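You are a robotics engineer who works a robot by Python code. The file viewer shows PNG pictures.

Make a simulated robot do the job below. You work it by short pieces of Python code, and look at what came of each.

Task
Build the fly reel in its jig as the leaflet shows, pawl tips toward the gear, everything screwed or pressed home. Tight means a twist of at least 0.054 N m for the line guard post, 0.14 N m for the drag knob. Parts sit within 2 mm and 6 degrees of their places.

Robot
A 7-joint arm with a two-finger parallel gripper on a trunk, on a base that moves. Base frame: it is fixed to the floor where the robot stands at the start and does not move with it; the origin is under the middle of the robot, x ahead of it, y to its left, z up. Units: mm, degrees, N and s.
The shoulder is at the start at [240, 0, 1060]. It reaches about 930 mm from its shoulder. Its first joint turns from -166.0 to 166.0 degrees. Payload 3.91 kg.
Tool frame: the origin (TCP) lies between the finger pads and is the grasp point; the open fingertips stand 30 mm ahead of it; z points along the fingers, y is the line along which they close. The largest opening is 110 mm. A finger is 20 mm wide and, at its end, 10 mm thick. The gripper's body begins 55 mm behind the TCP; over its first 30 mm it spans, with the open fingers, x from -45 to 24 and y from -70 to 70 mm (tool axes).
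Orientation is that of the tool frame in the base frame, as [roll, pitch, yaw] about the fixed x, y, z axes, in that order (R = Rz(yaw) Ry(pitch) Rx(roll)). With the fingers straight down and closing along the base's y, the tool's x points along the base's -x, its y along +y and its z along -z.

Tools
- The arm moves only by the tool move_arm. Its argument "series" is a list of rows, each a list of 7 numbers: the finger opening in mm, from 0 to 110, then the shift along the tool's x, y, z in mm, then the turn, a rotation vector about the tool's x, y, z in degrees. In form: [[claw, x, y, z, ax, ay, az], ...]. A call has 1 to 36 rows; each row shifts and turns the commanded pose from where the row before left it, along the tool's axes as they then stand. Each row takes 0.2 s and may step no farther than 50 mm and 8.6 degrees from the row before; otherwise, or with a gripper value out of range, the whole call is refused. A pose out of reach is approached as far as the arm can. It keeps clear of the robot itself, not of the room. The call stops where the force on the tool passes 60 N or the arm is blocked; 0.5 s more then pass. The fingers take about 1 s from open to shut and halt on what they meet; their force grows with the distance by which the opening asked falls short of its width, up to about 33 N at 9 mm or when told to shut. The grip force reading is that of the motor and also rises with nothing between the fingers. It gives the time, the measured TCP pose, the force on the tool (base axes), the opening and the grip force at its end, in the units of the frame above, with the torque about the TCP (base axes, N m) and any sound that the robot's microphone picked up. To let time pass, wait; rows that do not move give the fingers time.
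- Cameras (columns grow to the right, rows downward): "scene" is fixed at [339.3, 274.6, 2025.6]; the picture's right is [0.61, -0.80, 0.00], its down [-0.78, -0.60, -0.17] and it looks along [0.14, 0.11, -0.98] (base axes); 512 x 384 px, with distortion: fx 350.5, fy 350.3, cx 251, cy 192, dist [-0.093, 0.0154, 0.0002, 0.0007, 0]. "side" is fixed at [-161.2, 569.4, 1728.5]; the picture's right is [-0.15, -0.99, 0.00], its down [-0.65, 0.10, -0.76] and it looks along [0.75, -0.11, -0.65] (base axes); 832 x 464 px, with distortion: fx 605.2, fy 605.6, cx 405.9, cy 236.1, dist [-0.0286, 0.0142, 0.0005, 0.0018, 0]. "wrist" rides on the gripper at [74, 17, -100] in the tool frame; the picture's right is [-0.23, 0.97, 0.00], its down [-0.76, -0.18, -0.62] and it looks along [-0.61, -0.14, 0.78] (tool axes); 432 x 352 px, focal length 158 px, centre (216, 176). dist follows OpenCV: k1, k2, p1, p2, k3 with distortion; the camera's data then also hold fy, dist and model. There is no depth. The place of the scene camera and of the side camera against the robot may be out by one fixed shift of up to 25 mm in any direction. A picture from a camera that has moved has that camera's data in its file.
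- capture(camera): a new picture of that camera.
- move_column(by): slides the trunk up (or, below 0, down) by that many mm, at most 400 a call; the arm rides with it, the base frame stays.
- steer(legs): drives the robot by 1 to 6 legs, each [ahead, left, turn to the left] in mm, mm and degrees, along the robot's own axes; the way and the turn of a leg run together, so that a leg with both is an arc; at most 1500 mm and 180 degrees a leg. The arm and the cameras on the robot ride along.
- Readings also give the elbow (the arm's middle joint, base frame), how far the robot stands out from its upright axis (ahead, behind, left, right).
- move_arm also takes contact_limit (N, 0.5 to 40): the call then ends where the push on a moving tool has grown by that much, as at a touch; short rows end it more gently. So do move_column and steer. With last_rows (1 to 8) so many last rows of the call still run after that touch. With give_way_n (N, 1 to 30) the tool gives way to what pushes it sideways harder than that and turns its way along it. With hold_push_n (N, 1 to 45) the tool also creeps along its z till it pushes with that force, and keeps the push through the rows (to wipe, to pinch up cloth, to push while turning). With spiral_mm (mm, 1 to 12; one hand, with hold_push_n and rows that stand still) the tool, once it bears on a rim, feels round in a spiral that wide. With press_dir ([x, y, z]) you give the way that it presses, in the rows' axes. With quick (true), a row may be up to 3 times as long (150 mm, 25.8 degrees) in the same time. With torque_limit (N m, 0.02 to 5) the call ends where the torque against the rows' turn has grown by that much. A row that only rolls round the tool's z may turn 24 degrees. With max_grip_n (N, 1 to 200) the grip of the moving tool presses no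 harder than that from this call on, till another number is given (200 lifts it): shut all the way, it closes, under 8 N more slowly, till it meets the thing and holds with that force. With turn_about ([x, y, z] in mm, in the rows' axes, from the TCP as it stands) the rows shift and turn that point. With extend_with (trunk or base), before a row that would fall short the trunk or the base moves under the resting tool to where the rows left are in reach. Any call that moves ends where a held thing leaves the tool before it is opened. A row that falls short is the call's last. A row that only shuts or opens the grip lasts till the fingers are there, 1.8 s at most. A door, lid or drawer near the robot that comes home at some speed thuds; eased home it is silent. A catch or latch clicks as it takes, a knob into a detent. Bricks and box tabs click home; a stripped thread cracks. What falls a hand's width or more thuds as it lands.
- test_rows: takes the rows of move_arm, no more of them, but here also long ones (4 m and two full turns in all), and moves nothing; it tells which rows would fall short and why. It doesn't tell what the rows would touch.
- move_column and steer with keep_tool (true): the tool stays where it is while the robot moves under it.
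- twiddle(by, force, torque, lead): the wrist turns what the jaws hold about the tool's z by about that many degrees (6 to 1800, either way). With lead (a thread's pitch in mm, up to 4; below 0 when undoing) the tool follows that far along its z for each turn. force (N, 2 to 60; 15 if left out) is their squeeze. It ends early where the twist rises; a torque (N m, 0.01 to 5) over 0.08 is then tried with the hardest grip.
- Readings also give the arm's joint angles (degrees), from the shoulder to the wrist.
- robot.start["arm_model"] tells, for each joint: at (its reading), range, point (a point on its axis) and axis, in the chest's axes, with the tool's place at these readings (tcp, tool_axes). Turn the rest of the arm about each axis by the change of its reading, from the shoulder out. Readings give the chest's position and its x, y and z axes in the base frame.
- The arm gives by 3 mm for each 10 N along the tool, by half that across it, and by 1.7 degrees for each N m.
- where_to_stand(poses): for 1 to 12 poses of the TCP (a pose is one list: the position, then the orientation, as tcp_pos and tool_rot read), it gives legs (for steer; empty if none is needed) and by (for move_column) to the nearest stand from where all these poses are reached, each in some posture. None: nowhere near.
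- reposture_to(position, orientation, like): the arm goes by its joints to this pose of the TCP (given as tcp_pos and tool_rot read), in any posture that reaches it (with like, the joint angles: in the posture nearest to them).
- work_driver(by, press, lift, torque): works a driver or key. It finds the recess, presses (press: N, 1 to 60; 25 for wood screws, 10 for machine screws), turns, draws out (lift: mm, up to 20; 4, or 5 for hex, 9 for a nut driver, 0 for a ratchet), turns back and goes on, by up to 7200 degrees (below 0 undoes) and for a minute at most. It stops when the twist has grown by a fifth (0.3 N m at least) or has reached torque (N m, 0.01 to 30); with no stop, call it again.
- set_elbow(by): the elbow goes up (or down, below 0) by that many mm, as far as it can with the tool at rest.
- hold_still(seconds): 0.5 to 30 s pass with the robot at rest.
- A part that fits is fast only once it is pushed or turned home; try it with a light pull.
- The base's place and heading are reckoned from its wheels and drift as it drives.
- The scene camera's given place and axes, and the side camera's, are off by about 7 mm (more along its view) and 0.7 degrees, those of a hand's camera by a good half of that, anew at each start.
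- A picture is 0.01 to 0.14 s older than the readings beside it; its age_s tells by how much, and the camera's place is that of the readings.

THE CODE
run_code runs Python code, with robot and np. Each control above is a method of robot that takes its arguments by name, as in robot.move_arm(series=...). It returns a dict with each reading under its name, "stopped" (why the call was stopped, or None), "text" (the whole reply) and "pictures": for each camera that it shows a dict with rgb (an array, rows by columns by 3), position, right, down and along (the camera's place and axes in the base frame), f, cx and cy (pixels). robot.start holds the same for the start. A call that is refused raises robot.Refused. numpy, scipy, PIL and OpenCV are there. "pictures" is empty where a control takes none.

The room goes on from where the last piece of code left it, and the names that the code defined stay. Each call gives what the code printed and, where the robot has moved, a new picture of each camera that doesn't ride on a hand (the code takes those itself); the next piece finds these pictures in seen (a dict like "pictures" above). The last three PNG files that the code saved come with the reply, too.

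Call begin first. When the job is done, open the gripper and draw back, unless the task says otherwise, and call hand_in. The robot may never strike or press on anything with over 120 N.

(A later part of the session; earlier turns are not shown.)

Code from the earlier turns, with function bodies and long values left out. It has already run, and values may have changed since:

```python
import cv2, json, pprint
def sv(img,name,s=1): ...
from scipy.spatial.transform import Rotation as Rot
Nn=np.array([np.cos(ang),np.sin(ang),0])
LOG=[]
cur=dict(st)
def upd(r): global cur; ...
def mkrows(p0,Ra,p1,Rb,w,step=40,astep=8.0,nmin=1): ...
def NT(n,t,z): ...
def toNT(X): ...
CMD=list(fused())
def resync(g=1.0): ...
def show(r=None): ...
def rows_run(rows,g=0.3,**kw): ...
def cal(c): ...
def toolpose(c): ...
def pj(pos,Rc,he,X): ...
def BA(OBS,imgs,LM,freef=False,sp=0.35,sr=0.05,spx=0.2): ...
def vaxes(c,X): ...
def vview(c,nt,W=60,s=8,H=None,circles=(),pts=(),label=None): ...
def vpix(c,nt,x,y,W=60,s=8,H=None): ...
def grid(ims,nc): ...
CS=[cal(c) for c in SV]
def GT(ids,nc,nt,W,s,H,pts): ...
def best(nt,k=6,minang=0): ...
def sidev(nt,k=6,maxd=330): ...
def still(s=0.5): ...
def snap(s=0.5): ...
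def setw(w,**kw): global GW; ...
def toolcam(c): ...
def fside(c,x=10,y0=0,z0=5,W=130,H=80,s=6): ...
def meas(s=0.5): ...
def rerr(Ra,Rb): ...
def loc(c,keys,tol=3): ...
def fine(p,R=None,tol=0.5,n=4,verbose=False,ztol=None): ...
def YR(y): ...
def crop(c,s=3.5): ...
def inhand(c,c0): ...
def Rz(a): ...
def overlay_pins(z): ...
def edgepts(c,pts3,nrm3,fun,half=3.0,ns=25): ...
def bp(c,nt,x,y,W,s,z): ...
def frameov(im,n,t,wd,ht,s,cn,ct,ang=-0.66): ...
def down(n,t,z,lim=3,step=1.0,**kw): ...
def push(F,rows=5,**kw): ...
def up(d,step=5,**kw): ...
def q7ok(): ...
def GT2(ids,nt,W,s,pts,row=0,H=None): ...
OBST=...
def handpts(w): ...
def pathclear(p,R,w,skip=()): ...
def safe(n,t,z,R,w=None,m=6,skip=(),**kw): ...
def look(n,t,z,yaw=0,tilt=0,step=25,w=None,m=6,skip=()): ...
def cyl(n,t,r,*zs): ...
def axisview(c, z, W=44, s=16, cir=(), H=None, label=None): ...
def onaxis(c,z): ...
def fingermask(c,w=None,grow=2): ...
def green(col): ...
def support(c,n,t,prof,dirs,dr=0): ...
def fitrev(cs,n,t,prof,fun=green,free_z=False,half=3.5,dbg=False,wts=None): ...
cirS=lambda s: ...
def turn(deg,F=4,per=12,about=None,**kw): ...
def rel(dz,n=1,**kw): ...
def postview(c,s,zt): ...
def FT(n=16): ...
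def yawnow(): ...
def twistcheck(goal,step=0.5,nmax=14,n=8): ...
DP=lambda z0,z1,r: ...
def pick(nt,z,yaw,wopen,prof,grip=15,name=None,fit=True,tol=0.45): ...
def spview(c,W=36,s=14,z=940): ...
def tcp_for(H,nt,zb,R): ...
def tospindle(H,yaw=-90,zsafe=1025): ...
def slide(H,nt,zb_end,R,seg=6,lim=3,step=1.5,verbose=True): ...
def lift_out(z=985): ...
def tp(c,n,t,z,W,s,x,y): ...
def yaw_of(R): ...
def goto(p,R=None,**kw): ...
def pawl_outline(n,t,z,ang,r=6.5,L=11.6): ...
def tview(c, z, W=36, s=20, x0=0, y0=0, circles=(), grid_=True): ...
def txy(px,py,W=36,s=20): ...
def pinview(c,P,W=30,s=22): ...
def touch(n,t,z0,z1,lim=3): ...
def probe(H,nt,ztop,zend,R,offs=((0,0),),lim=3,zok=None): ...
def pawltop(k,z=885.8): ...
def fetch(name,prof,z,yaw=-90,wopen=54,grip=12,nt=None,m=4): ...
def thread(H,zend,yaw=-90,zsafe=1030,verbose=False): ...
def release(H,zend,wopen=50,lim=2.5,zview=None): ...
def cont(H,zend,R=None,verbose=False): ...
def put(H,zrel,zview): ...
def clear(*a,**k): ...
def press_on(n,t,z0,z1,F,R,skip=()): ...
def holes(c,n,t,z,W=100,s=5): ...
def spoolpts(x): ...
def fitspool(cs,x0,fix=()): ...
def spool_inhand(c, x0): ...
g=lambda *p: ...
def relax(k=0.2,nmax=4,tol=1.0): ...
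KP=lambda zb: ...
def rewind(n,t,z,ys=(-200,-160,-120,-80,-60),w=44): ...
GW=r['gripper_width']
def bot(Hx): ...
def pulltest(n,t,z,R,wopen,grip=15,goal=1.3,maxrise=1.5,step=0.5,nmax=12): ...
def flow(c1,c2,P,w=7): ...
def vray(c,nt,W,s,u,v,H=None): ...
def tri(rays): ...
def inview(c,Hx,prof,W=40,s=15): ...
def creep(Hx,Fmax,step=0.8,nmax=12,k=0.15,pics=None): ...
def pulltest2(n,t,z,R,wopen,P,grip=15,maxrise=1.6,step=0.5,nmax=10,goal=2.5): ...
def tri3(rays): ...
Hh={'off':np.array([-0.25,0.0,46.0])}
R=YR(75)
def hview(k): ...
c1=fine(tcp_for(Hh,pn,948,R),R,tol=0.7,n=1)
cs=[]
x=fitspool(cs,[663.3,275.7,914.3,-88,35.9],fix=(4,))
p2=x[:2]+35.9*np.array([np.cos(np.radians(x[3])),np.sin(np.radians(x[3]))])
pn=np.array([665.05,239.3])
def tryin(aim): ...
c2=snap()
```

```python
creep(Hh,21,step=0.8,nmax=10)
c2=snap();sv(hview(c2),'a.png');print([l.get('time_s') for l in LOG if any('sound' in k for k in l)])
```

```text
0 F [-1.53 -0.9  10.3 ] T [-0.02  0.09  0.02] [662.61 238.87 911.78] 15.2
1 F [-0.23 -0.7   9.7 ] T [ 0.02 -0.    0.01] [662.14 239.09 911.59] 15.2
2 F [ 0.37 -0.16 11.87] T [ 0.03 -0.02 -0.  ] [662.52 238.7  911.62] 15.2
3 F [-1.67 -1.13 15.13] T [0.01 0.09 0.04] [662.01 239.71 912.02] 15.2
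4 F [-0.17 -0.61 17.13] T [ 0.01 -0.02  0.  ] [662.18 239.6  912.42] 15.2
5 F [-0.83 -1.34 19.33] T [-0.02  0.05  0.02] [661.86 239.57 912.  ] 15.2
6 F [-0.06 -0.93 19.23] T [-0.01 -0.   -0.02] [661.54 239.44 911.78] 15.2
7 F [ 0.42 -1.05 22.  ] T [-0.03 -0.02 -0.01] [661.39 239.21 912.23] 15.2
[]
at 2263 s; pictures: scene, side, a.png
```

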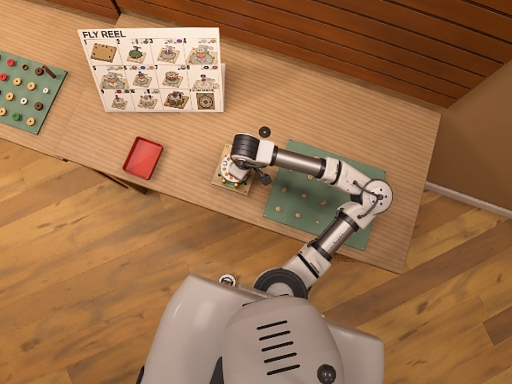

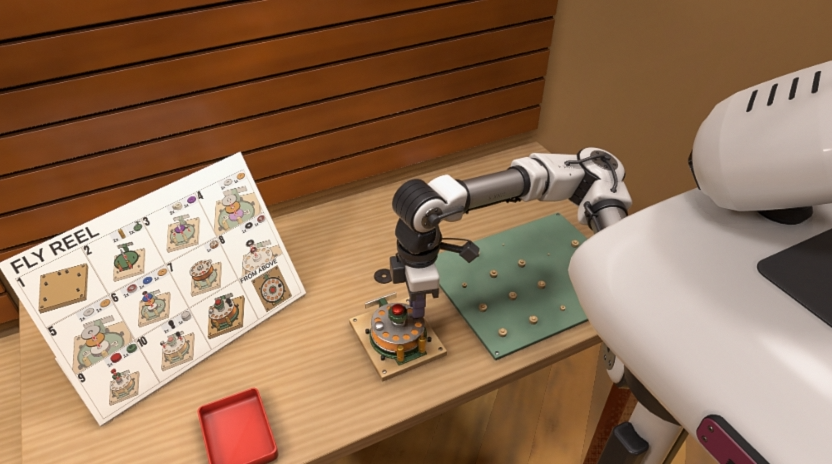

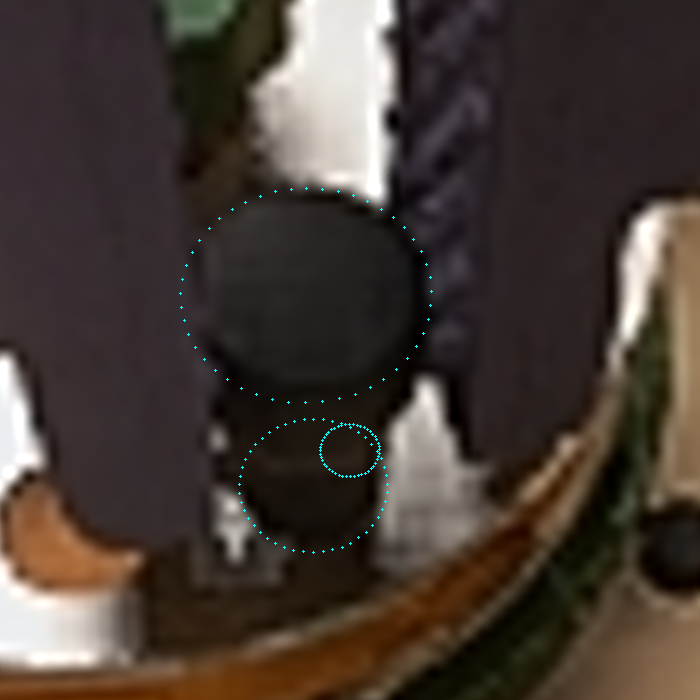

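```python
for i in range(10):
    F=FT(3)[0]
    if F[2]<4: break
    upd(robot.move_arm(series=[[GW,0,0,-0.7,0,0,0]]*2+[[GW,0,0,0,0,0,0]]*3));resync(1);print(F,bot(Hh))
cs=[snap()]
for i in range(14):
    upd(robot.move_arm(series=[[GW,0,0,-0.5,0,0,0]]+[[GW,0,0,0,0,0,0]]*2));resync(1)
    F=FT(8)[0];b=bot(Hh);print(i,toNT(F),b)
    if F[2]<-1.0 or b[2]>917: break
print(FT(16)[0]);cs.append(snap())
sv(np.hstack([cv2.resize(k['rgb'][90:240,140:290],None,fx=5,fy=5,interpolation=cv2.INTER_CUBIC) for k in cs]),'a.png')
```

```text
[ 0.6  -0.67 20.83] [661.19 239.13 912.3 ]
[ 0.33 -0.27 18.97] [661.3  239.25 912.14]
[ 0.7   0.23 14.2 ] [661.52 239.09 912.54]
[ 0.7   0.2  12.47] [661.59 239.13 912.5 ]
[0.33 0.2  9.8 ] [661.39 239.22 912.38]
[ 0.43 -0.13  4.87] [661.08 239.41 912.53]
0 [-0.    0.26  0.17] [661.75 239.11 912.73]
1 [0.52 0.37 0.29] [661.75 239.11 912.73]
2 [ 0.06  0.69 -1.76] [661.67 239.24 912.74]
[-0.11  0.25 -1.48]
at 2293 s; pictures: scene, side, a.png
```

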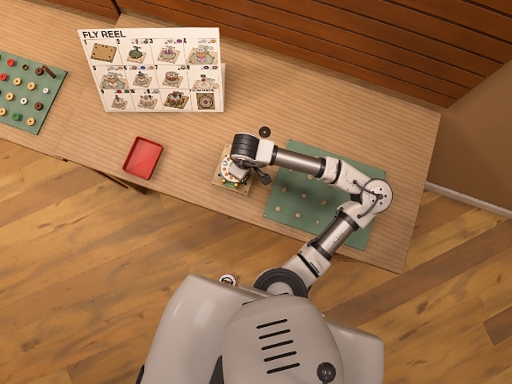

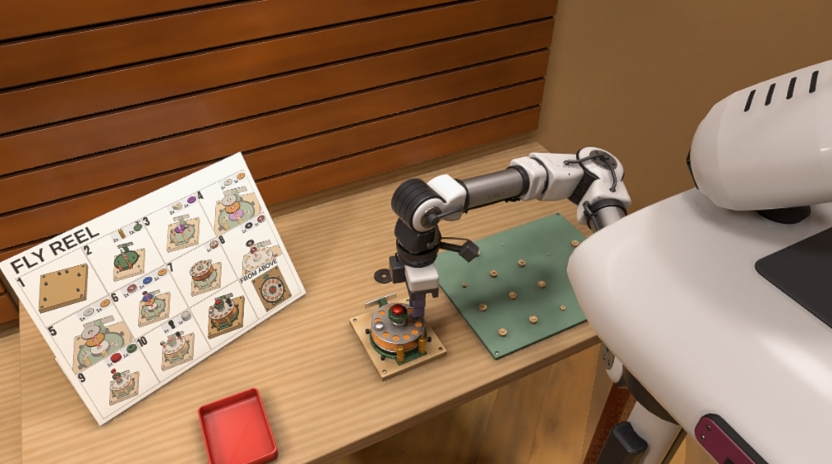

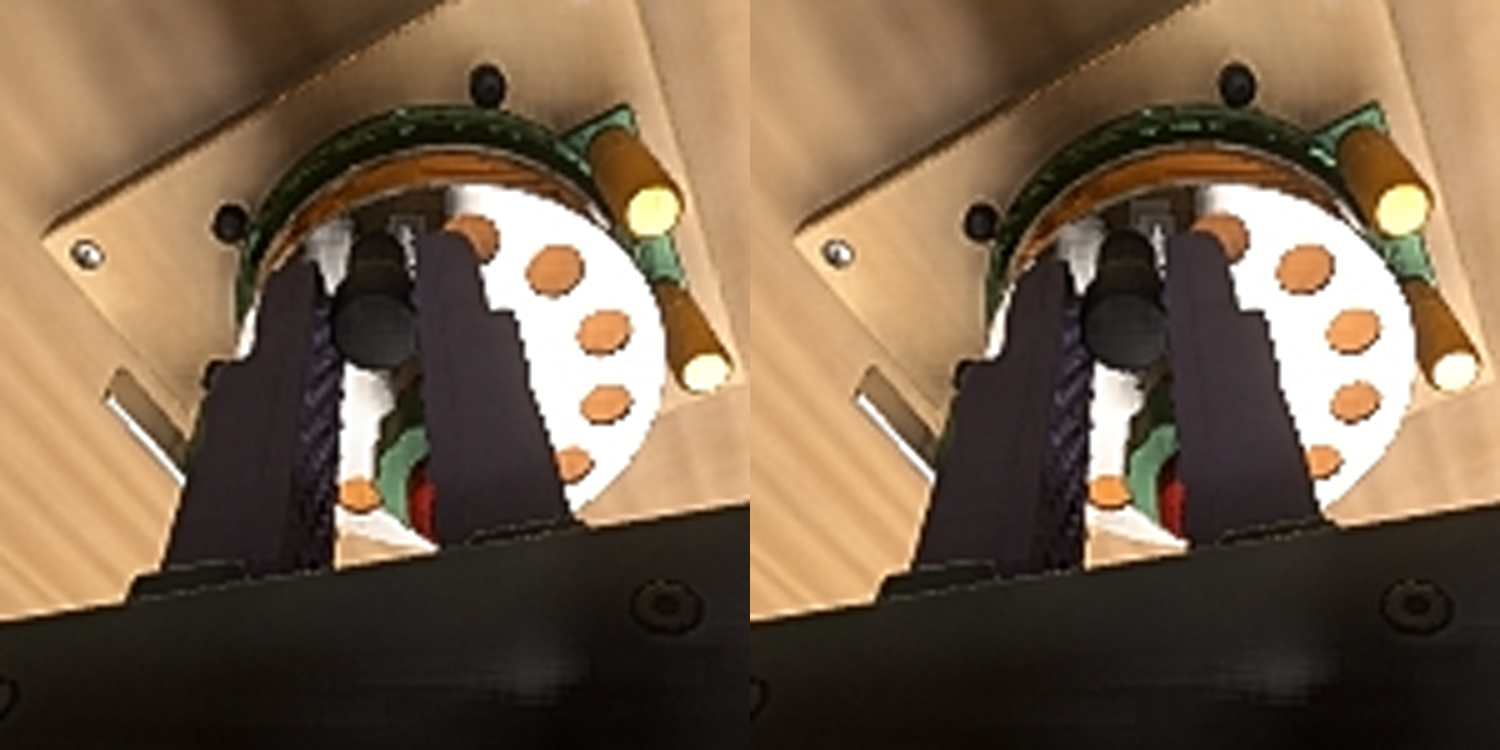

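```python
z0=bot(Hh)[2]
for i in range(8):
    upd(robot.move_arm(series=[[GW,0,0,-0.5,0,0,0]]+[[GW,0,0,0,0,0,0]]*2));resync(1)
    F=FT(8)[0];b=bot(Hh);print(i,toNT(F),b)
    if F[2]<-3.0 or b[2]>z0+2.0: break
cU=snap()
P=np.array([NT(663.3+36*np.cos(a),275.5+36*np.sin(a),914.3) for a in np.radians([210,180,150])]+[NT(663.3,275.5-48,914.3),NT(610.5,254.5,915),NT(610.5,296.5,915)])
f,pr=flow(cs[-1],cU,P,5);print(toNT(cU['tp']-cs[-1]['tp']));print(np.c_[f,pr])
for i in range(14):
    upd(robot.move_arm(series=[[GW,0,0,0.5,0,0,0]]+[[GW,0,0,0,0,0,0]]*2));resync(1)
    F=FT(8)[0];b=bot(Hh);print('down',i,toNT(F),b)
    if F[2]>0.6: break
cD=snap()
f,pr=flow(cU,cD,P,5);print(toNT(cD['tp']-cU['tp']));print(np.c_[f,pr])
sv(np.hstack([cv2.resize(k['rgb'][90:240,140:290],None,fx=4,fy=4,interpolation=cv2.INTER_CUBIC) for k in (cs[-1],cU,cD)]),'a.png')
```

```text
0 [ 0.24  0.29 -1.89] [661.68 239.03 913.48]
1 [-0.4   0.47 -1.93] [661.84 239.22 914.18]
2 [-0.21  0.11 -1.73] [661.49 239.43 914.32]
3 [-0.2  -0.17 -1.99] [661.67 239.36 914.61]
4 [-0.21  0.23 -2.07] [662.47 239.25 914.96]
5 [-0.09  0.16 -3.2 ] [662.38 239.26 916.03]
[0.79 0.01 2.35]
[[-0.24 -1.7   0.35 -1.4 ]
 [-0.59 -2.2   0.25 -1.44]
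 [-0.6  -2.59  0.24 -1.47]
 [-1.06 -0.8   0.8  -1.33]
 [-1.15 -3.03  0.16 -1.36]
 [-0.75 -2.97  0.06 -1.47]]
down 0 [ 0.15  0.06 -1.04] [662.15 239.17 915.4 ]
down 1 [-0.05  0.12 -0.83] [662.62 239.92 915.25]
down 2 [ 0.45 -0.1  -0.56] [662.62 239.92 915.25]
down 3 [0.31 0.41 1.08] [661.31 239.83 914.5 ]
[-1.19  0.32 -1.07]
[[-0.15  0.61 -1.05  0.61]
 [-0.16  0.85 -0.98  0.61]
 [-0.4   0.84 -0.95  0.59]
 [ 0.    0.   -1.28  0.57]
 [-0.36  0.97 -0.99  0.62]
 [-0.3   0.84 -0.9   0.61]]
at 2327 s; pictures: scene, side, a.png
```

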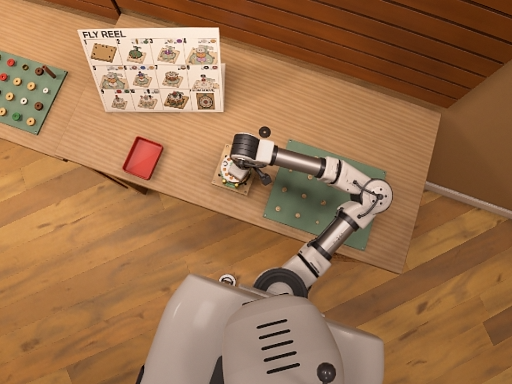

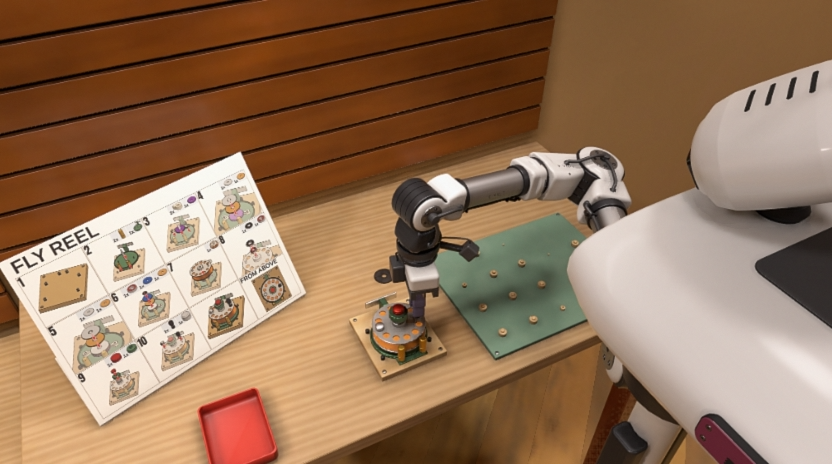

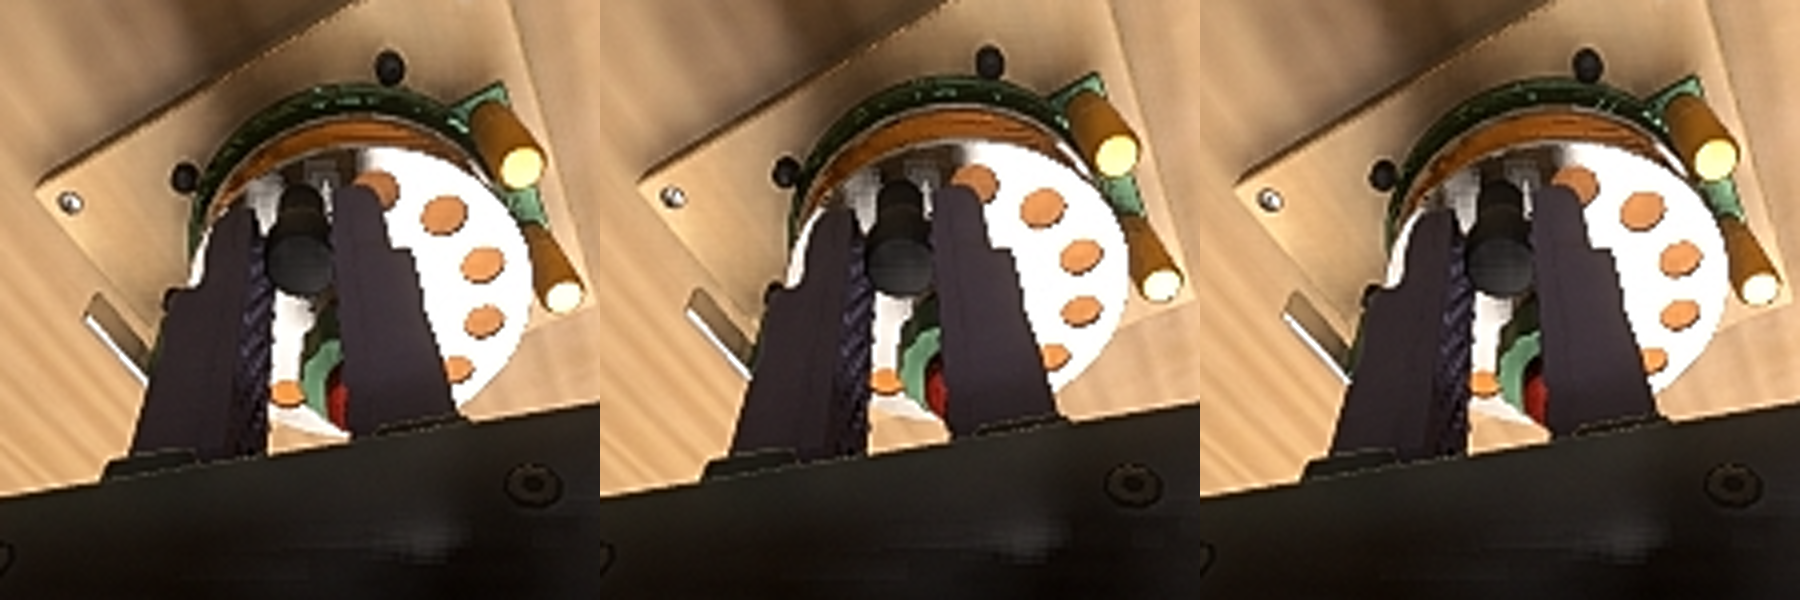

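```python
setw(24);print(FT(4)[0]);lift_out(1010)
OBST['handle']=(662,239.5,9,946)
ids=[look(663.3,275.5,1000,y,w=110) for y in (60,0,-90,-180)]
for i in ids: fitspool([CS[i]],[663,275.5,914.3,-92,35.95],fix=(4,))
x=fitspool([CS[i] for i in ids],[663,275.5,914.3,-92,35.95]);idsF=ids
sv(np.vstack([np.hstack([vview(CS[i],(670,275.5,905),170,5,H=150) for i in ids[k:k+2]]) for k in (0,2)]),'a.png')
```

```text
[-0.15  0.15 -0.  ]
384 (663.3, 275.5, 1000, 60) [  26.  100.  -73.  120.  -72.  100. -142.] 1134.0
385 (663.3, 275.5, 1000, 0) [ 28. 108. -77. 120. -68.  92. -85.] 1177.0
386 (663.3, 275.5, 1000, -90) [ 29. 111. -78. 120. -66.  89.   4.] 1196.2
387 (663.3, 275.5, 1000, -180) [ 28. 110. -78. 121. -67.  90.  94.] 1191.7
spool [662.43 273.92 915.46 -93.46  35.95] [6] rms 0.15
spool [663.83 273.47 912.72 -93.42  35.95] [5] rms 0.16
spool [664.09 273.94 914.67 -93.41  35.95] [10] rms 0.05
spool [663.78 274.07 915.29 -93.32  35.95] [5] rms 0.11
spool [663.49 273.83 914.03 -93.48  36.05] [6, 5, 10, 5] rms 0.39
at 2344 s; pictures: scene, side, a.png
```

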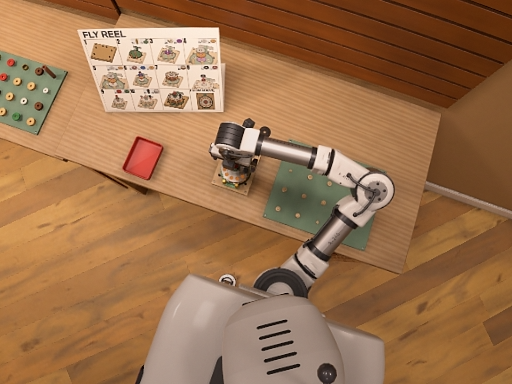

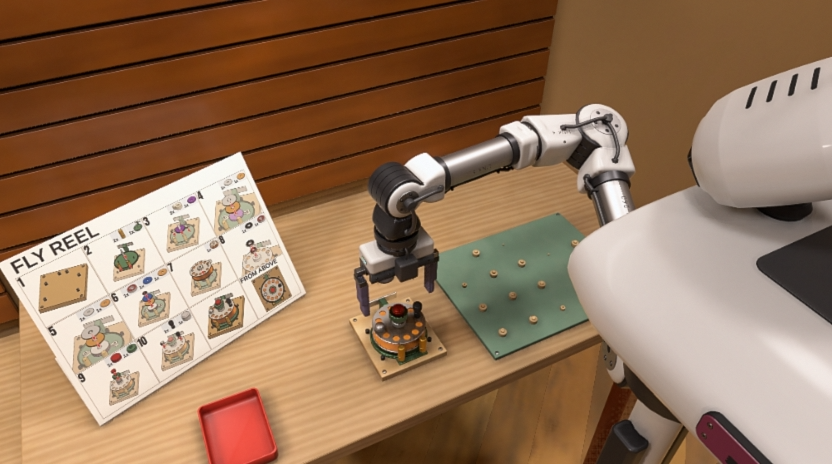

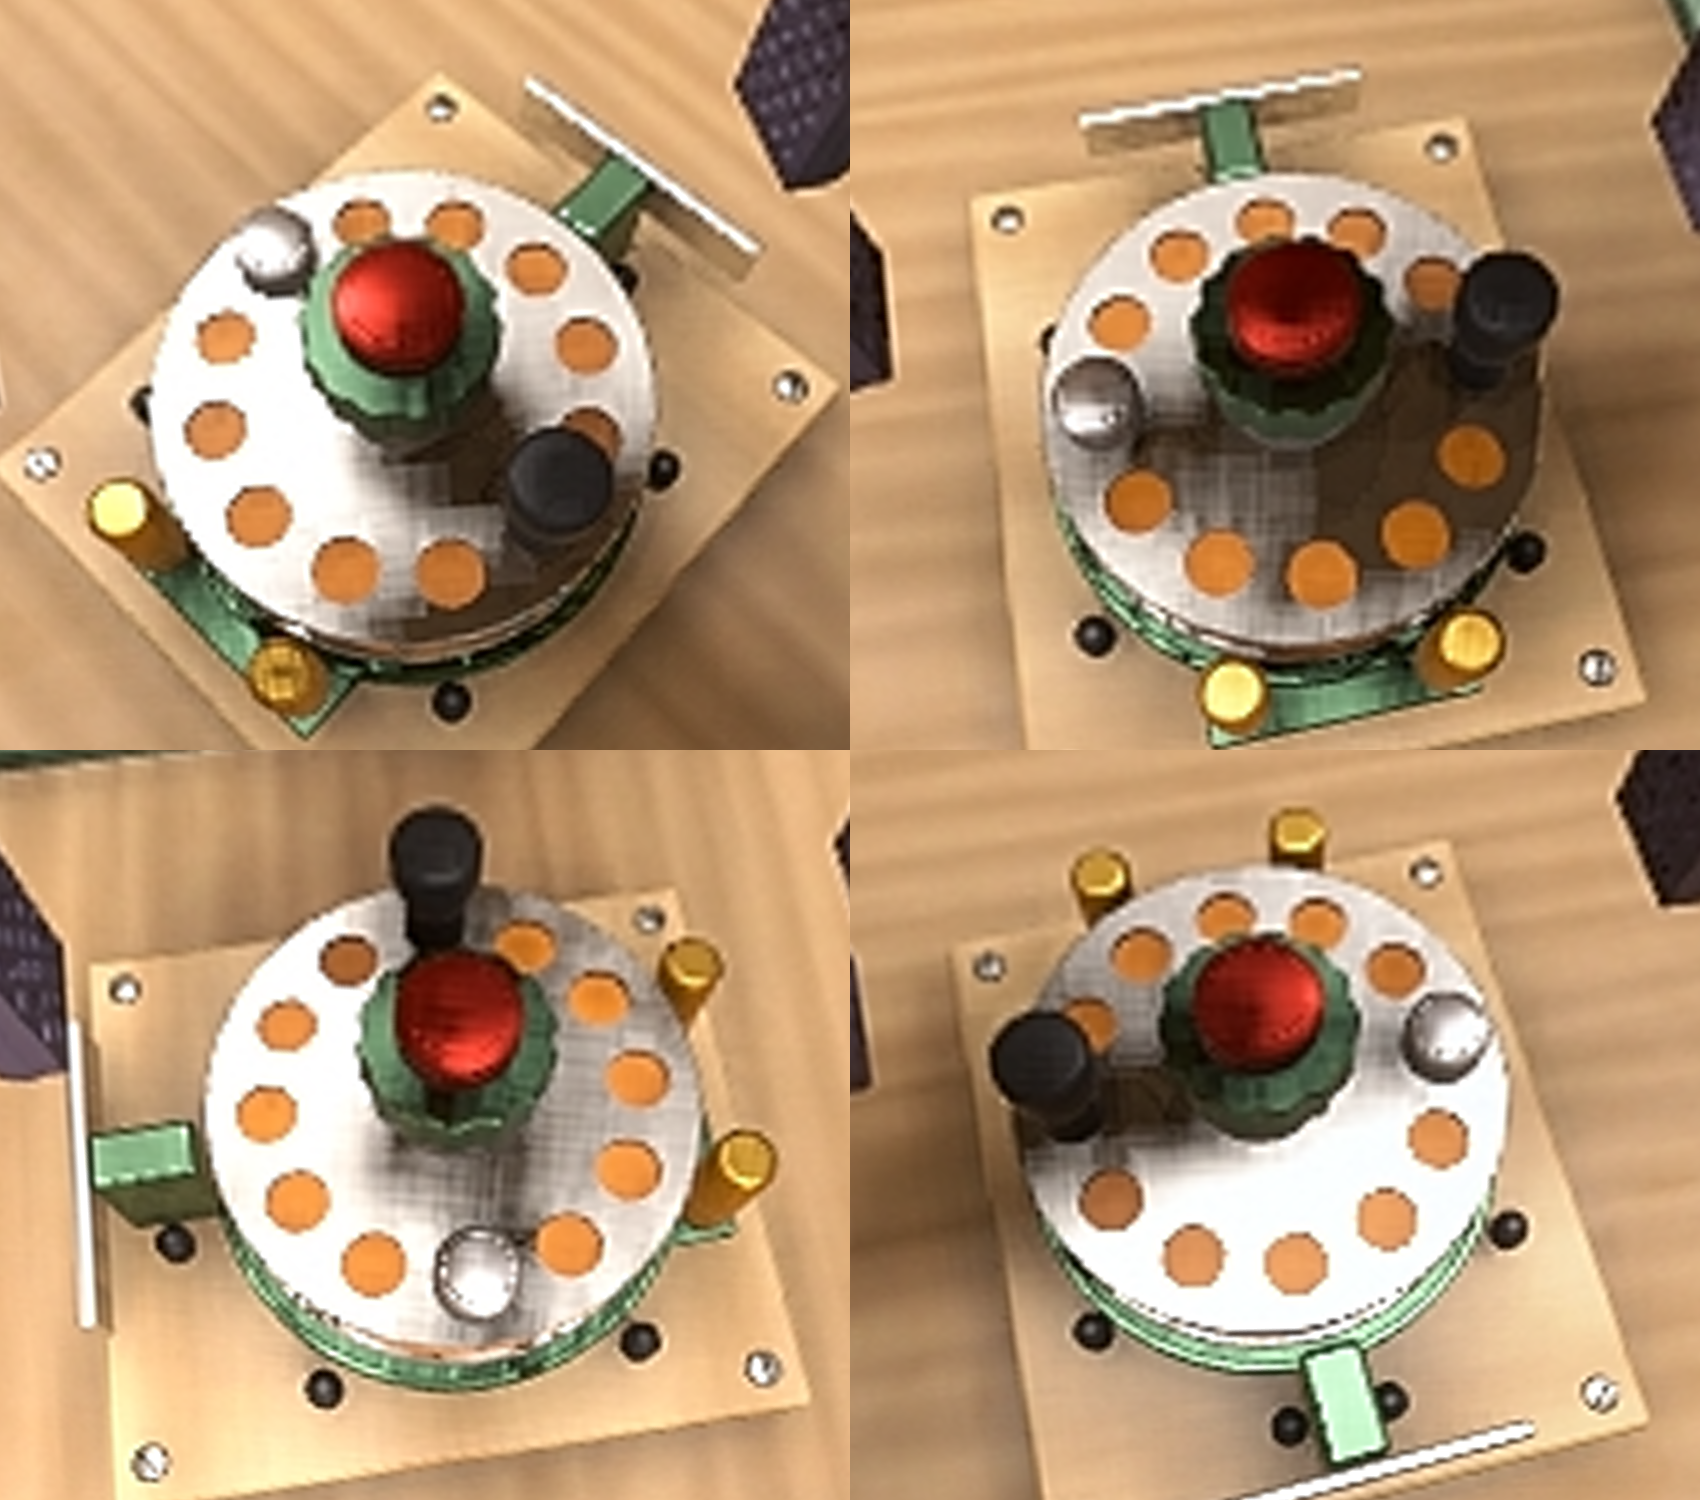

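```python
def T3(pts):
    return tri3([vray(CS[idsF[k]],(670,275.5,905),170,5,u,v,H=150) for k,u,v in pts])
J={'--':T3([(0,452,701),(1,674,550)]),'+-':T3([(0,662,468),(3,242,582)]),'-+':T3([(1,243,636),(2,640,590)]),'++':T3([(2,323,638),(3,657,479)]),
's+':T3([(2,175,493),(3,540,651)]),
'pL':T3([(0,118,507),(1,383,692),(2,747,408),(3,448,80)]),'pR':T3([(0,283,672),(1,623,640),(2,695,215),(3,250,122)]),
'sc++':T3([(0,441,106),(1,157,219),(2,150,713),(3,749,642)]),'sc+-':T3([(0,790,384),(1,591,148),(2,124,240)]),'sc-+':T3([(0,40,464),(2,762,617),(3,576,121)]),'sc--':T3([(1,747,666),(2,650,168),(3,140,216)]),
'cap':T3([(0,398,297),(1,444,290),(2,460,258),(3,410,243)]),'hd':T3([(0,561,478),(1,659,295),(2,436,97),(3,190,303)]),'cw':T3([(0,274,247),(1,249,398),(2,479,523),(3,595,280)])}
for k,v in J.items(): print(k,v)
cj=np.mean([J[k][0] for k in ('--','+-','-+','++')],0);print('pin centre',cj)
cs_=np.mean([J[k][0] for k in ('sc--','sc+-','sc-+','sc++')],0);print('screw centre',cs_)
ang=lambda a,b:np.degrees(np.arctan2(*(a-b)[1::-1]))
print('jig angle',ang(J['sc++'][0]+J['sc-+'][0],J['sc+-'][0]+J['sc--'][0]),ang(J['sc++'][0]+J['sc+-'][0],J['sc-+'][0]+J['sc--'][0]),ang(J['++'][0]+J['-+'][0],J['+-'][0]+J['--'][0]))
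print('posts angle',ang(J['pL'][0],J['pR'][0]),ang(J['cap'][0],(J['pL'][0]+J['pR'][0])/2),'spool',ang(J['cw'][0],J['hd'][0]))
```

```text
-- (array([629.42, 230.17, 881.34]), [0.32, 0.32])
+- (array([696.72, 228.9 , 879.23]), [0.39, 0.39])
-+ (array([631.11, 321.55, 878.77]), [0.32, 0.32])
++ (array([698.3 , 320.49, 880.97]), [0.22, 0.22])
s+ (array([726.26, 285.35, 881.  ]), [0.14, 0.14])
pL (array([611.15, 295.48, 914.82]), [0.77, 0.64, 0.74, 0.42])
pR (array([610.92, 253.43, 914.59]), [0.23, 0.69, 0.58, 0.3])
sc++ (array([735.46, 329.48, 875.64]), [0.79, 0.65, 0.58, 0.14])
sc+- (array([733.96, 219.71, 875.31]), [0.5, 0.55, 0.57])
sc-+ (array([605.32, 331.19, 875.69]), [0.92, 1.09, 0.37])
sc-- (array([604.51, 221.27, 876.62]), [0.28, 0.38, 0.3])
cap (array([663.8 , 274.28, 953.36]), [0.93, 0.78, 0.37, 0.46])
hd (array([661.09, 238.  , 943.62]), [0.38, 0.27, 0.77, 0.28])
cw (array([665.39, 309.73, 921.63]), [0.68, 0.81, 0.59, 0.26])
pin centre [663.89 275.28 880.08]
screw centre [669.81 275.41 875.81]
jig angle 89.39737994931697 -0.721361981252549 88.97937441641136
posts angle 89.68842798952605 -0.18824497772107143 spool 86.5680856984316
at 2344 s; pictures: none, as the robot has not moved
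```

```python
OBST['knob']=(663.6,274.0,17.5,944);OBST['red']=(663.6,274,11,953);OBST['cw']=(665.6,309.8,8,924);OBST['handle']=(661.2,238,9,945)
R=YR(-91.4);w0=np.array([665.6,309.85])
safe(*w0,1000,R,w=28);safe(*w0,975,R,skip=('cw','pinB'))
print(clear(NT(*w0,945.8),R,28,skip=('cw','pinB','spool')))
down(*w0,947,step=3,lim=3,quiet=True);assert not cur['stopped']
c0=fine(NT(*w0,945.8),R,tol=0.4,n=4,ztol=0.8)
setw(0,max_grip_n=15);c1=snap();p1=toNT(c1['tp']);print(p1,yawnow(),FT(4)[0])
tgt=NT(664.2,311.3,p1[2])
r=goto(tgt,YR(-88.6),step=0.5,astep=0.6,g=0,contact_limit=5);c2=snap();print(toNT(c2['tp']),yawnow(),FT(4)[0])
sv(np.hstack([vview(k,(664,295,905),130,4.5) for k in (c0,c1,c2)]),'a.png')
```

```text
(11.6, 'gear')
fine 2 err [-0.2   0.28 -0.04] [-0.13 -0.15  0.09] img 388
[665.4  310.11 945.73] -91.33 [-0.3  -0.25 -0.6 ]
t 2357.3 NT [664.93 311.46 945.68] rot [-179.9, 0.1, 108.9] F [0.7, -0.4, -0.6] T [-0.05, 0.0, -0.01] w 15.7 gf 12.6 q [20, 99, -81, 119, -78, 93, 8] ez 1124.6 stop None
[664.81 311.51 945.76] -88.72999999999999 [-0.5  -0.67  0.  ]
at 2359 s; pictures: scene, side, a.png
```

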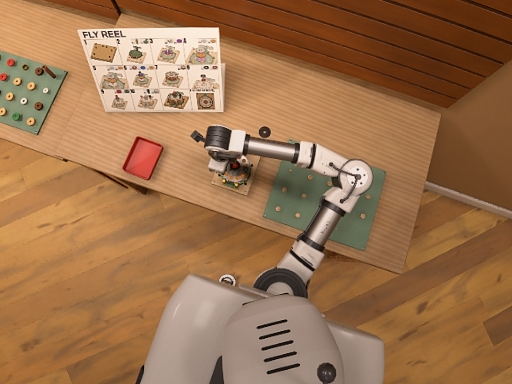

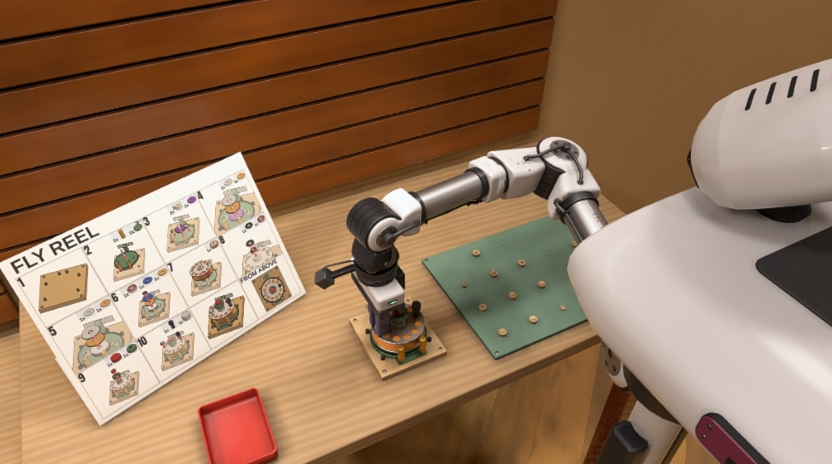

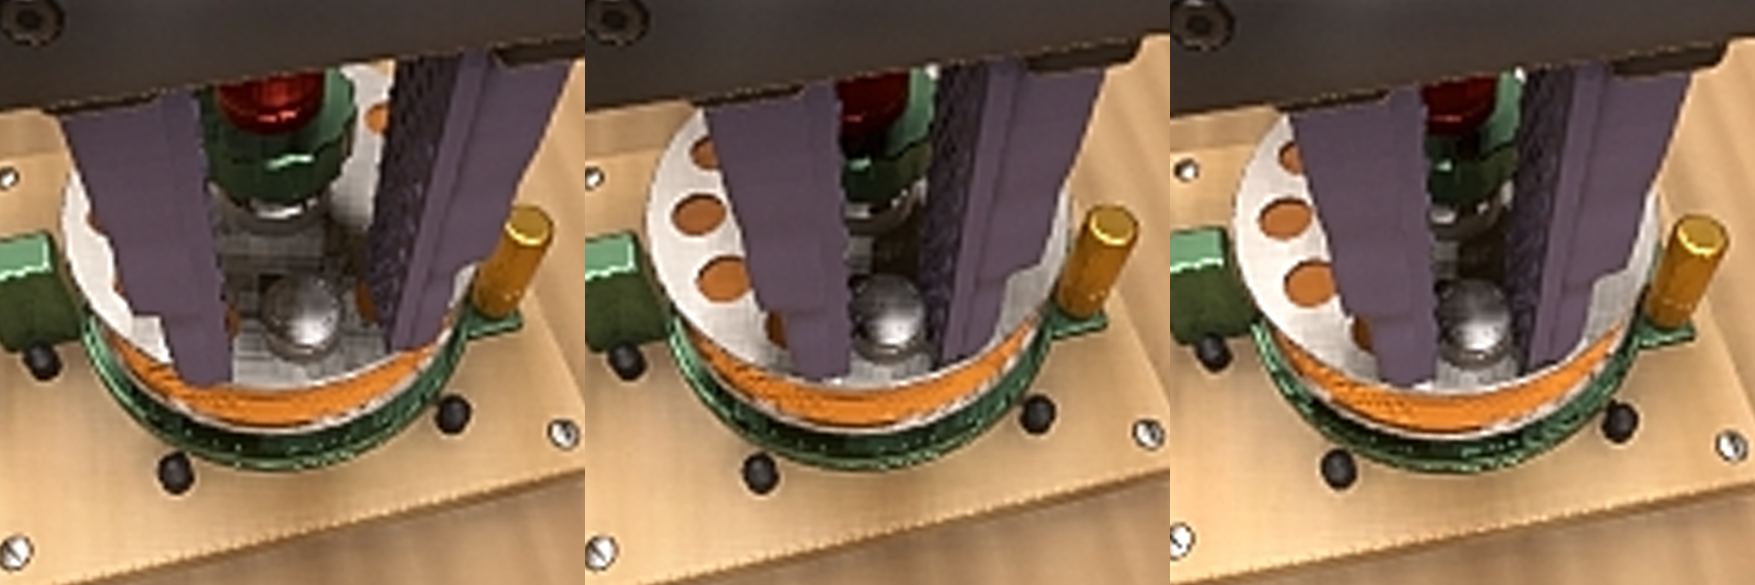

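```python
setw(28);lift_out(1010)
ids=[look(663.3,275.5,1000,y,w=110) for y in (-180,-90,0,60)][::-1]
for i in ids: fitspool([CS[i]],[663,275.5,914.3,-92,35.95],fix=(4,))
x=fitspool([CS[i] for i in ids],[663,275.5,914.3,-92,35.95]);idsF=ids
sv(np.vstack([np.hstack([vview(CS[i],(670,275.5,905),170,5,H=150,pts=[J[k][0] for k in ('--','+-','-+','++','s+')]+[(611.3,296.9,914.7),(610.8,254.9,914.7)]) for i in ids[k:k+2]]) for k in (0,2)]),'a.png')
```

```text
391 (663.3, 275.5, 1000, -180) [ 28. 109. -78. 120. -67.  90.  94.] 1187.4
392 (663.3, 275.5, 1000, -90) [ 26. 101. -73. 120. -72.  99.   8.] 1139.9
393 (663.3, 275.5, 1000, 0) [ 26. 102. -74. 120. -72.  98. -83.] 1145.5
394 (663.3, 275.5, 1000, 60) [  26.  101.  -74.  120.  -72.   98. -143.] 1140.9
spool [663.49 275.66 914.91 -91.21  35.95] [6] rms 0.11
spool [665.47 275.49 911.09 -91.14  35.95] [6] rms 0.24
spool [663.82 275.29 914.47 -91.37  35.95] [10] rms 0.07
spool [663.8  274.84 914.83 -91.38  35.95] [3] rms 0.05
spool [663.8  275.49 914.92 -91.31  35.77] [6, 6, 10, 3] rms 0.29
at 2378 s; pictures: scene, side, a.png
```

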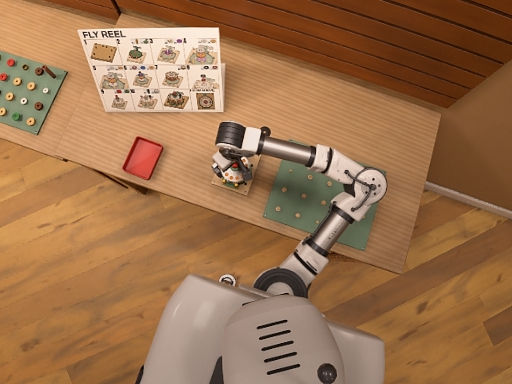

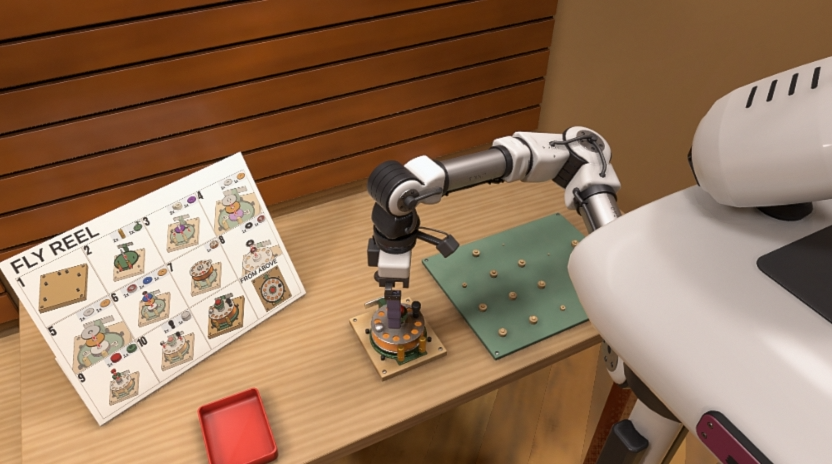

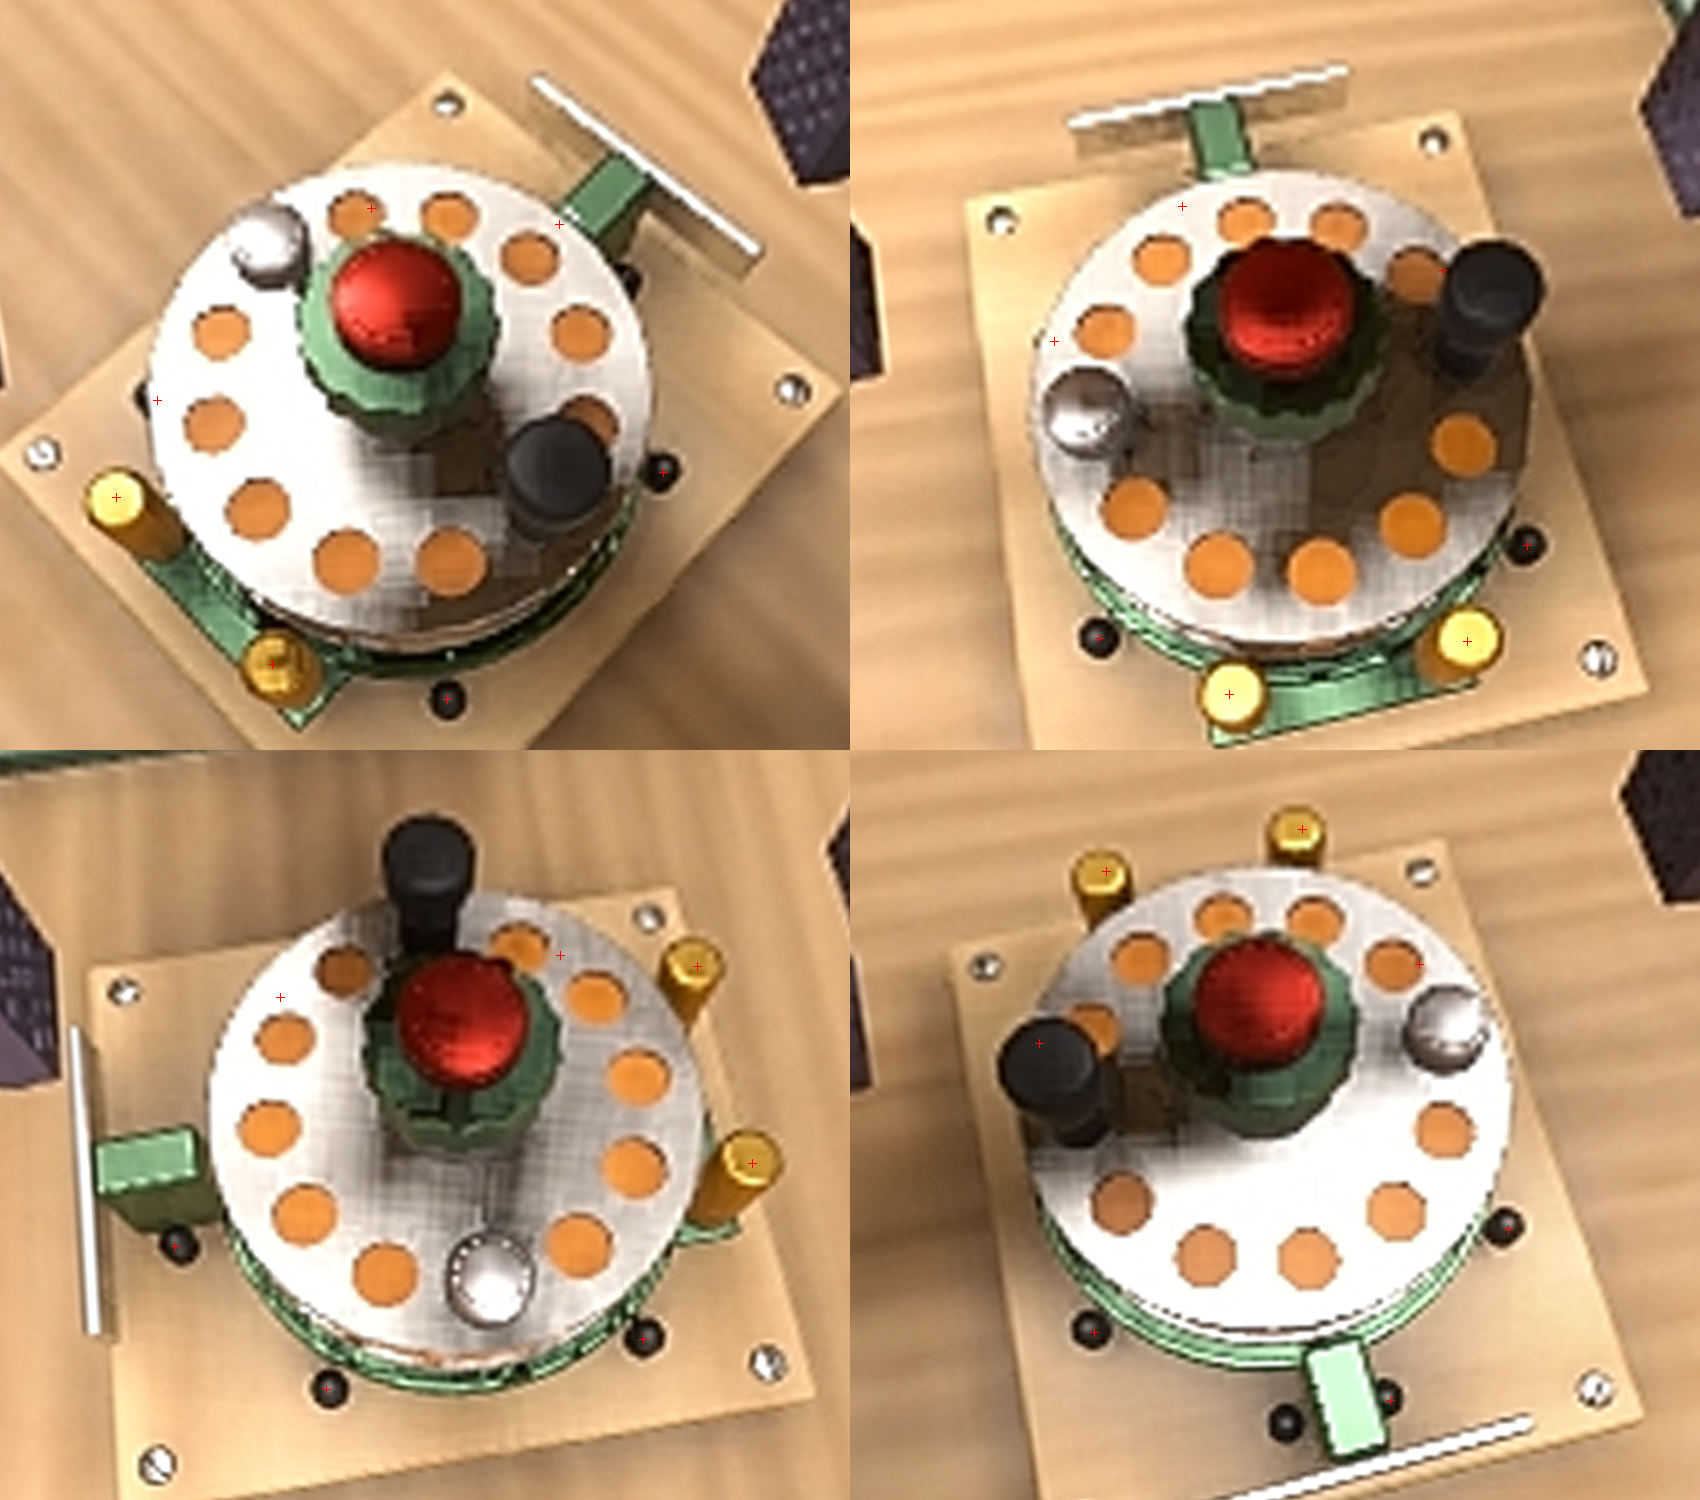

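```python
OBST['knob']=(663.8,275.4,17.5,944);OBST['red']=(663.8,275.4,11,953);OBST['cw']=(664.6,311.3,8,924);OBST['handle']=(663,239.5,9,945)
safe(640,260,1020,YR(30),w=110)
def tested(p,R):
    rows=mkrows(CMD[0],CMD[1],p,R,GW,30)
    return robot.test_rows(series=rows[:36])['text'],len(rows)
for yaw,tilt in ((30,-35),(30,-45),(10,-40)):
    Rt=YR(yaw)@Rot.from_euler('y',tilt,degrees=True).as_matrix()
    d=np.array([np.cos(np.radians(yaw)),np.sin(np.radians(yaw))]);p=np.array([663.8,275.4])-45*d
    print(yaw,tilt,p,toNT(NT(*p,965)+Rt@np.array([74,17,-100.])),pathclear(NT(*p,965),Rt,110,()),tested(NT(*p,965),Rt))
```

```text
30 -35 [624.83 252.9 ] [ 513.65  209.93 1004.47] (15.7, 'handle') ('would fall short: row 5 (row 5: joint 4 at its end (1 is at the shoulder); short by 12.0 mm and 7.0 degrees; the last pose is in reach with the trunk moved by -100.0 mm; with extend_with the robot looks for a place from which the rows are in reach)', 5)
30 -45 [624.83 252.9 ] [509.24 207.45 983.38] (15.9, 'handle') ('would fall short: row 5, 6 (row 5: joint 4 at its end (1 is at the shoulder); short by 11.0 mm and 8.0 degrees; the last pose is in reach with the trunk moved by -150.0 mm; with extend_with the robot looks for a place from which the rows are in reach)', 6)
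10 -40 [619.48 267.59] [497.36 264.75 994.04] (14.7, 'handle') ('would fall short: row 6 (row 6: joint 4 at its end (1 is at the shoulder); short by 10.0 mm and 7.0 degrees; the last pose is in reach with the trunk moved by -100.0 mm; with extend_with the robot looks for a place from which the rows are in reach)', 6)
at 2379 s; pictures: scene, side
```

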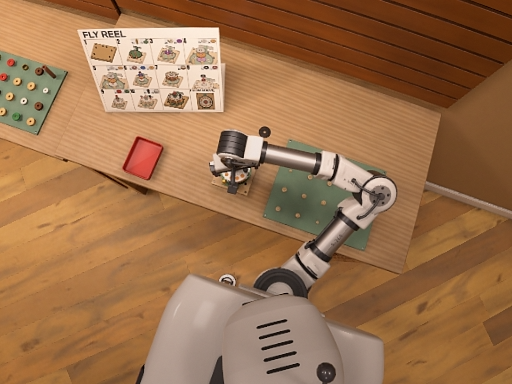

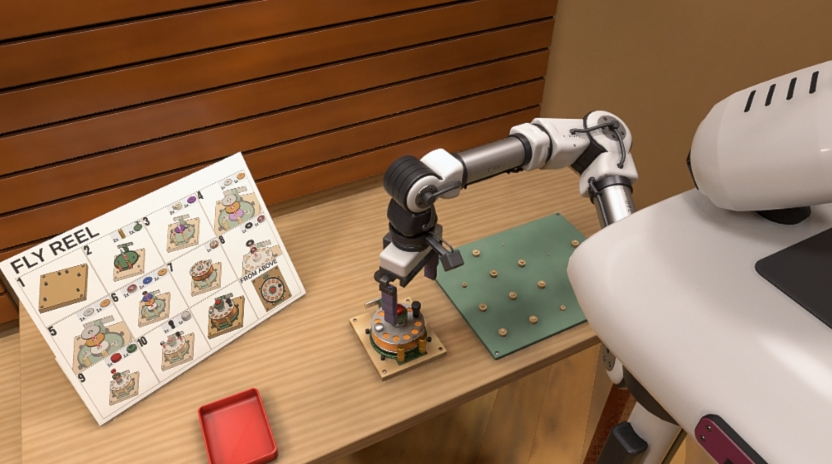

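```python
safe(690,250,1030,YR(-90),w=110);safe(695,245,1030,YR(-215));show()
for yaw,tilt in ((-215,-35),(-215,-45),(-205,-40)):
    Rt=YR(yaw)@Rot.from_euler('y',tilt,degrees=True).as_matrix()
    d=np.array([np.cos(np.radians(yaw)),np.sin(np.radians(yaw))]);p=np.array([663.8,275.4])-45*d
    print(yaw,tilt,p,toNT(NT(*p,965)+Rt@np.array([74,17,-100.])),toNT(NT(*p,965)+Rt@np.array([0,0,-300.])),pathclear(NT(*p,965),Rt,110,()),tested(NT(*p,965),Rt))
```

```text
t 2388.8 NT [ 694.76  244.88 1029.92] rot [-179.9, 0.0, -17.4] F [-0.3, 0.0, -0.4] T [0.02, 0.01, 0.01] w 110.1 gf 0.1 q [33, 111, -75, 116, -65, 93, 122] ez 1197.8 stop None
-215 -35 [700.66 249.59] [ 786.59  166.99 1004.47] [ 840.45  149.25 1210.75] (15.9, 'handle') ('every row is in reach', 5)
-215 -45 [700.66 249.59] [790.7  164.03 983.38] [ 873.    125.89 1177.13] (16.0, 'handle') ('every row is in reach', 6)
-205 -40 [704.58 256.38] [806.25 188.66 994.04] [ 878.39  172.85 1194.81] (13.5, 'handle') ('every row is in reach', 6)
at 2389 s; pictures: scene, side
```

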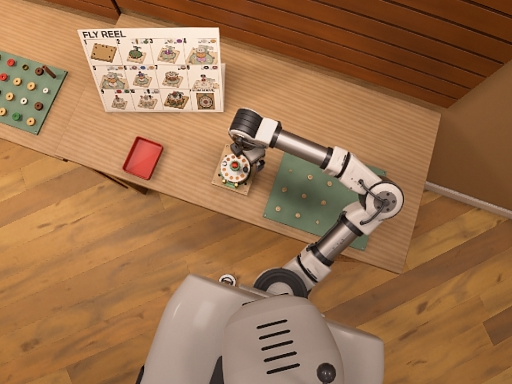

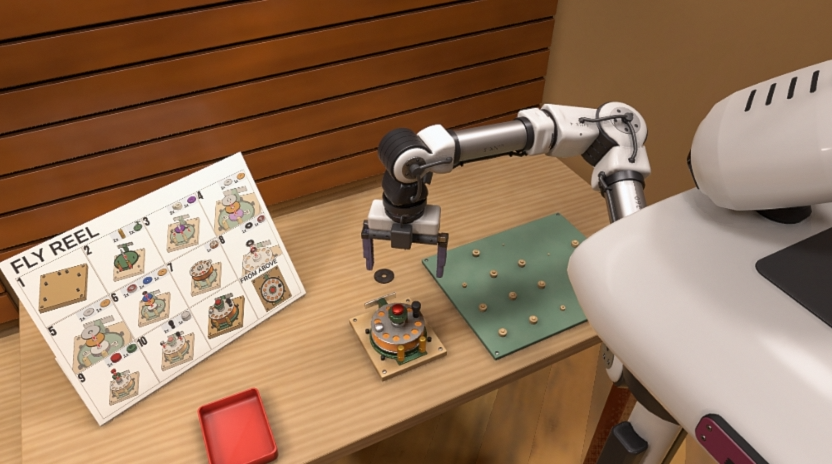

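```python
Rt=YR(-205)@Rot.from_euler('y',-42,degrees=True).as_matrix()
r=goto(NT(708,255,1030),Rt,step=15,astep=3.5,quiet=True);show()
r=goto(NT(708,255,970),Rt,step=5,contact_limit=4,quiet=True);show()
c=snap(0.7)
sv(vview(c,(663.8,275.4,920),130,12,H=100),'a.png')
sv(cv2.resize(c['rgb'],None,fx=2.5,fy=2.5,interpolation=cv2.INTER_CUBIC),'b.png');cL=c
```

```text
t 2391.8 NT [ 708.16  254.77 1031.5 ] rot [-179.8, 41.9, -7.4] F [0.5, 0.1, 0.2] T [-0.02, 0.01, 0.02] w 110.1 gf 0.1 q [31, 91, -74, 98, -44, 99, 104] ez 1079.8 stop None
t 2394.8 NT [708.09 255.29 970.03] rot [-179.9, 41.8, -7.4] F [0.4, -0.1, 0.1] T [-0.02, -0.01, -0.02] w 110.1 gf 0.2 q [32, 87, -79, 101, -49, 96, 100] ez 1047.9 stop None
at 2396 s; pictures: scene, side, a.png, b.png
```

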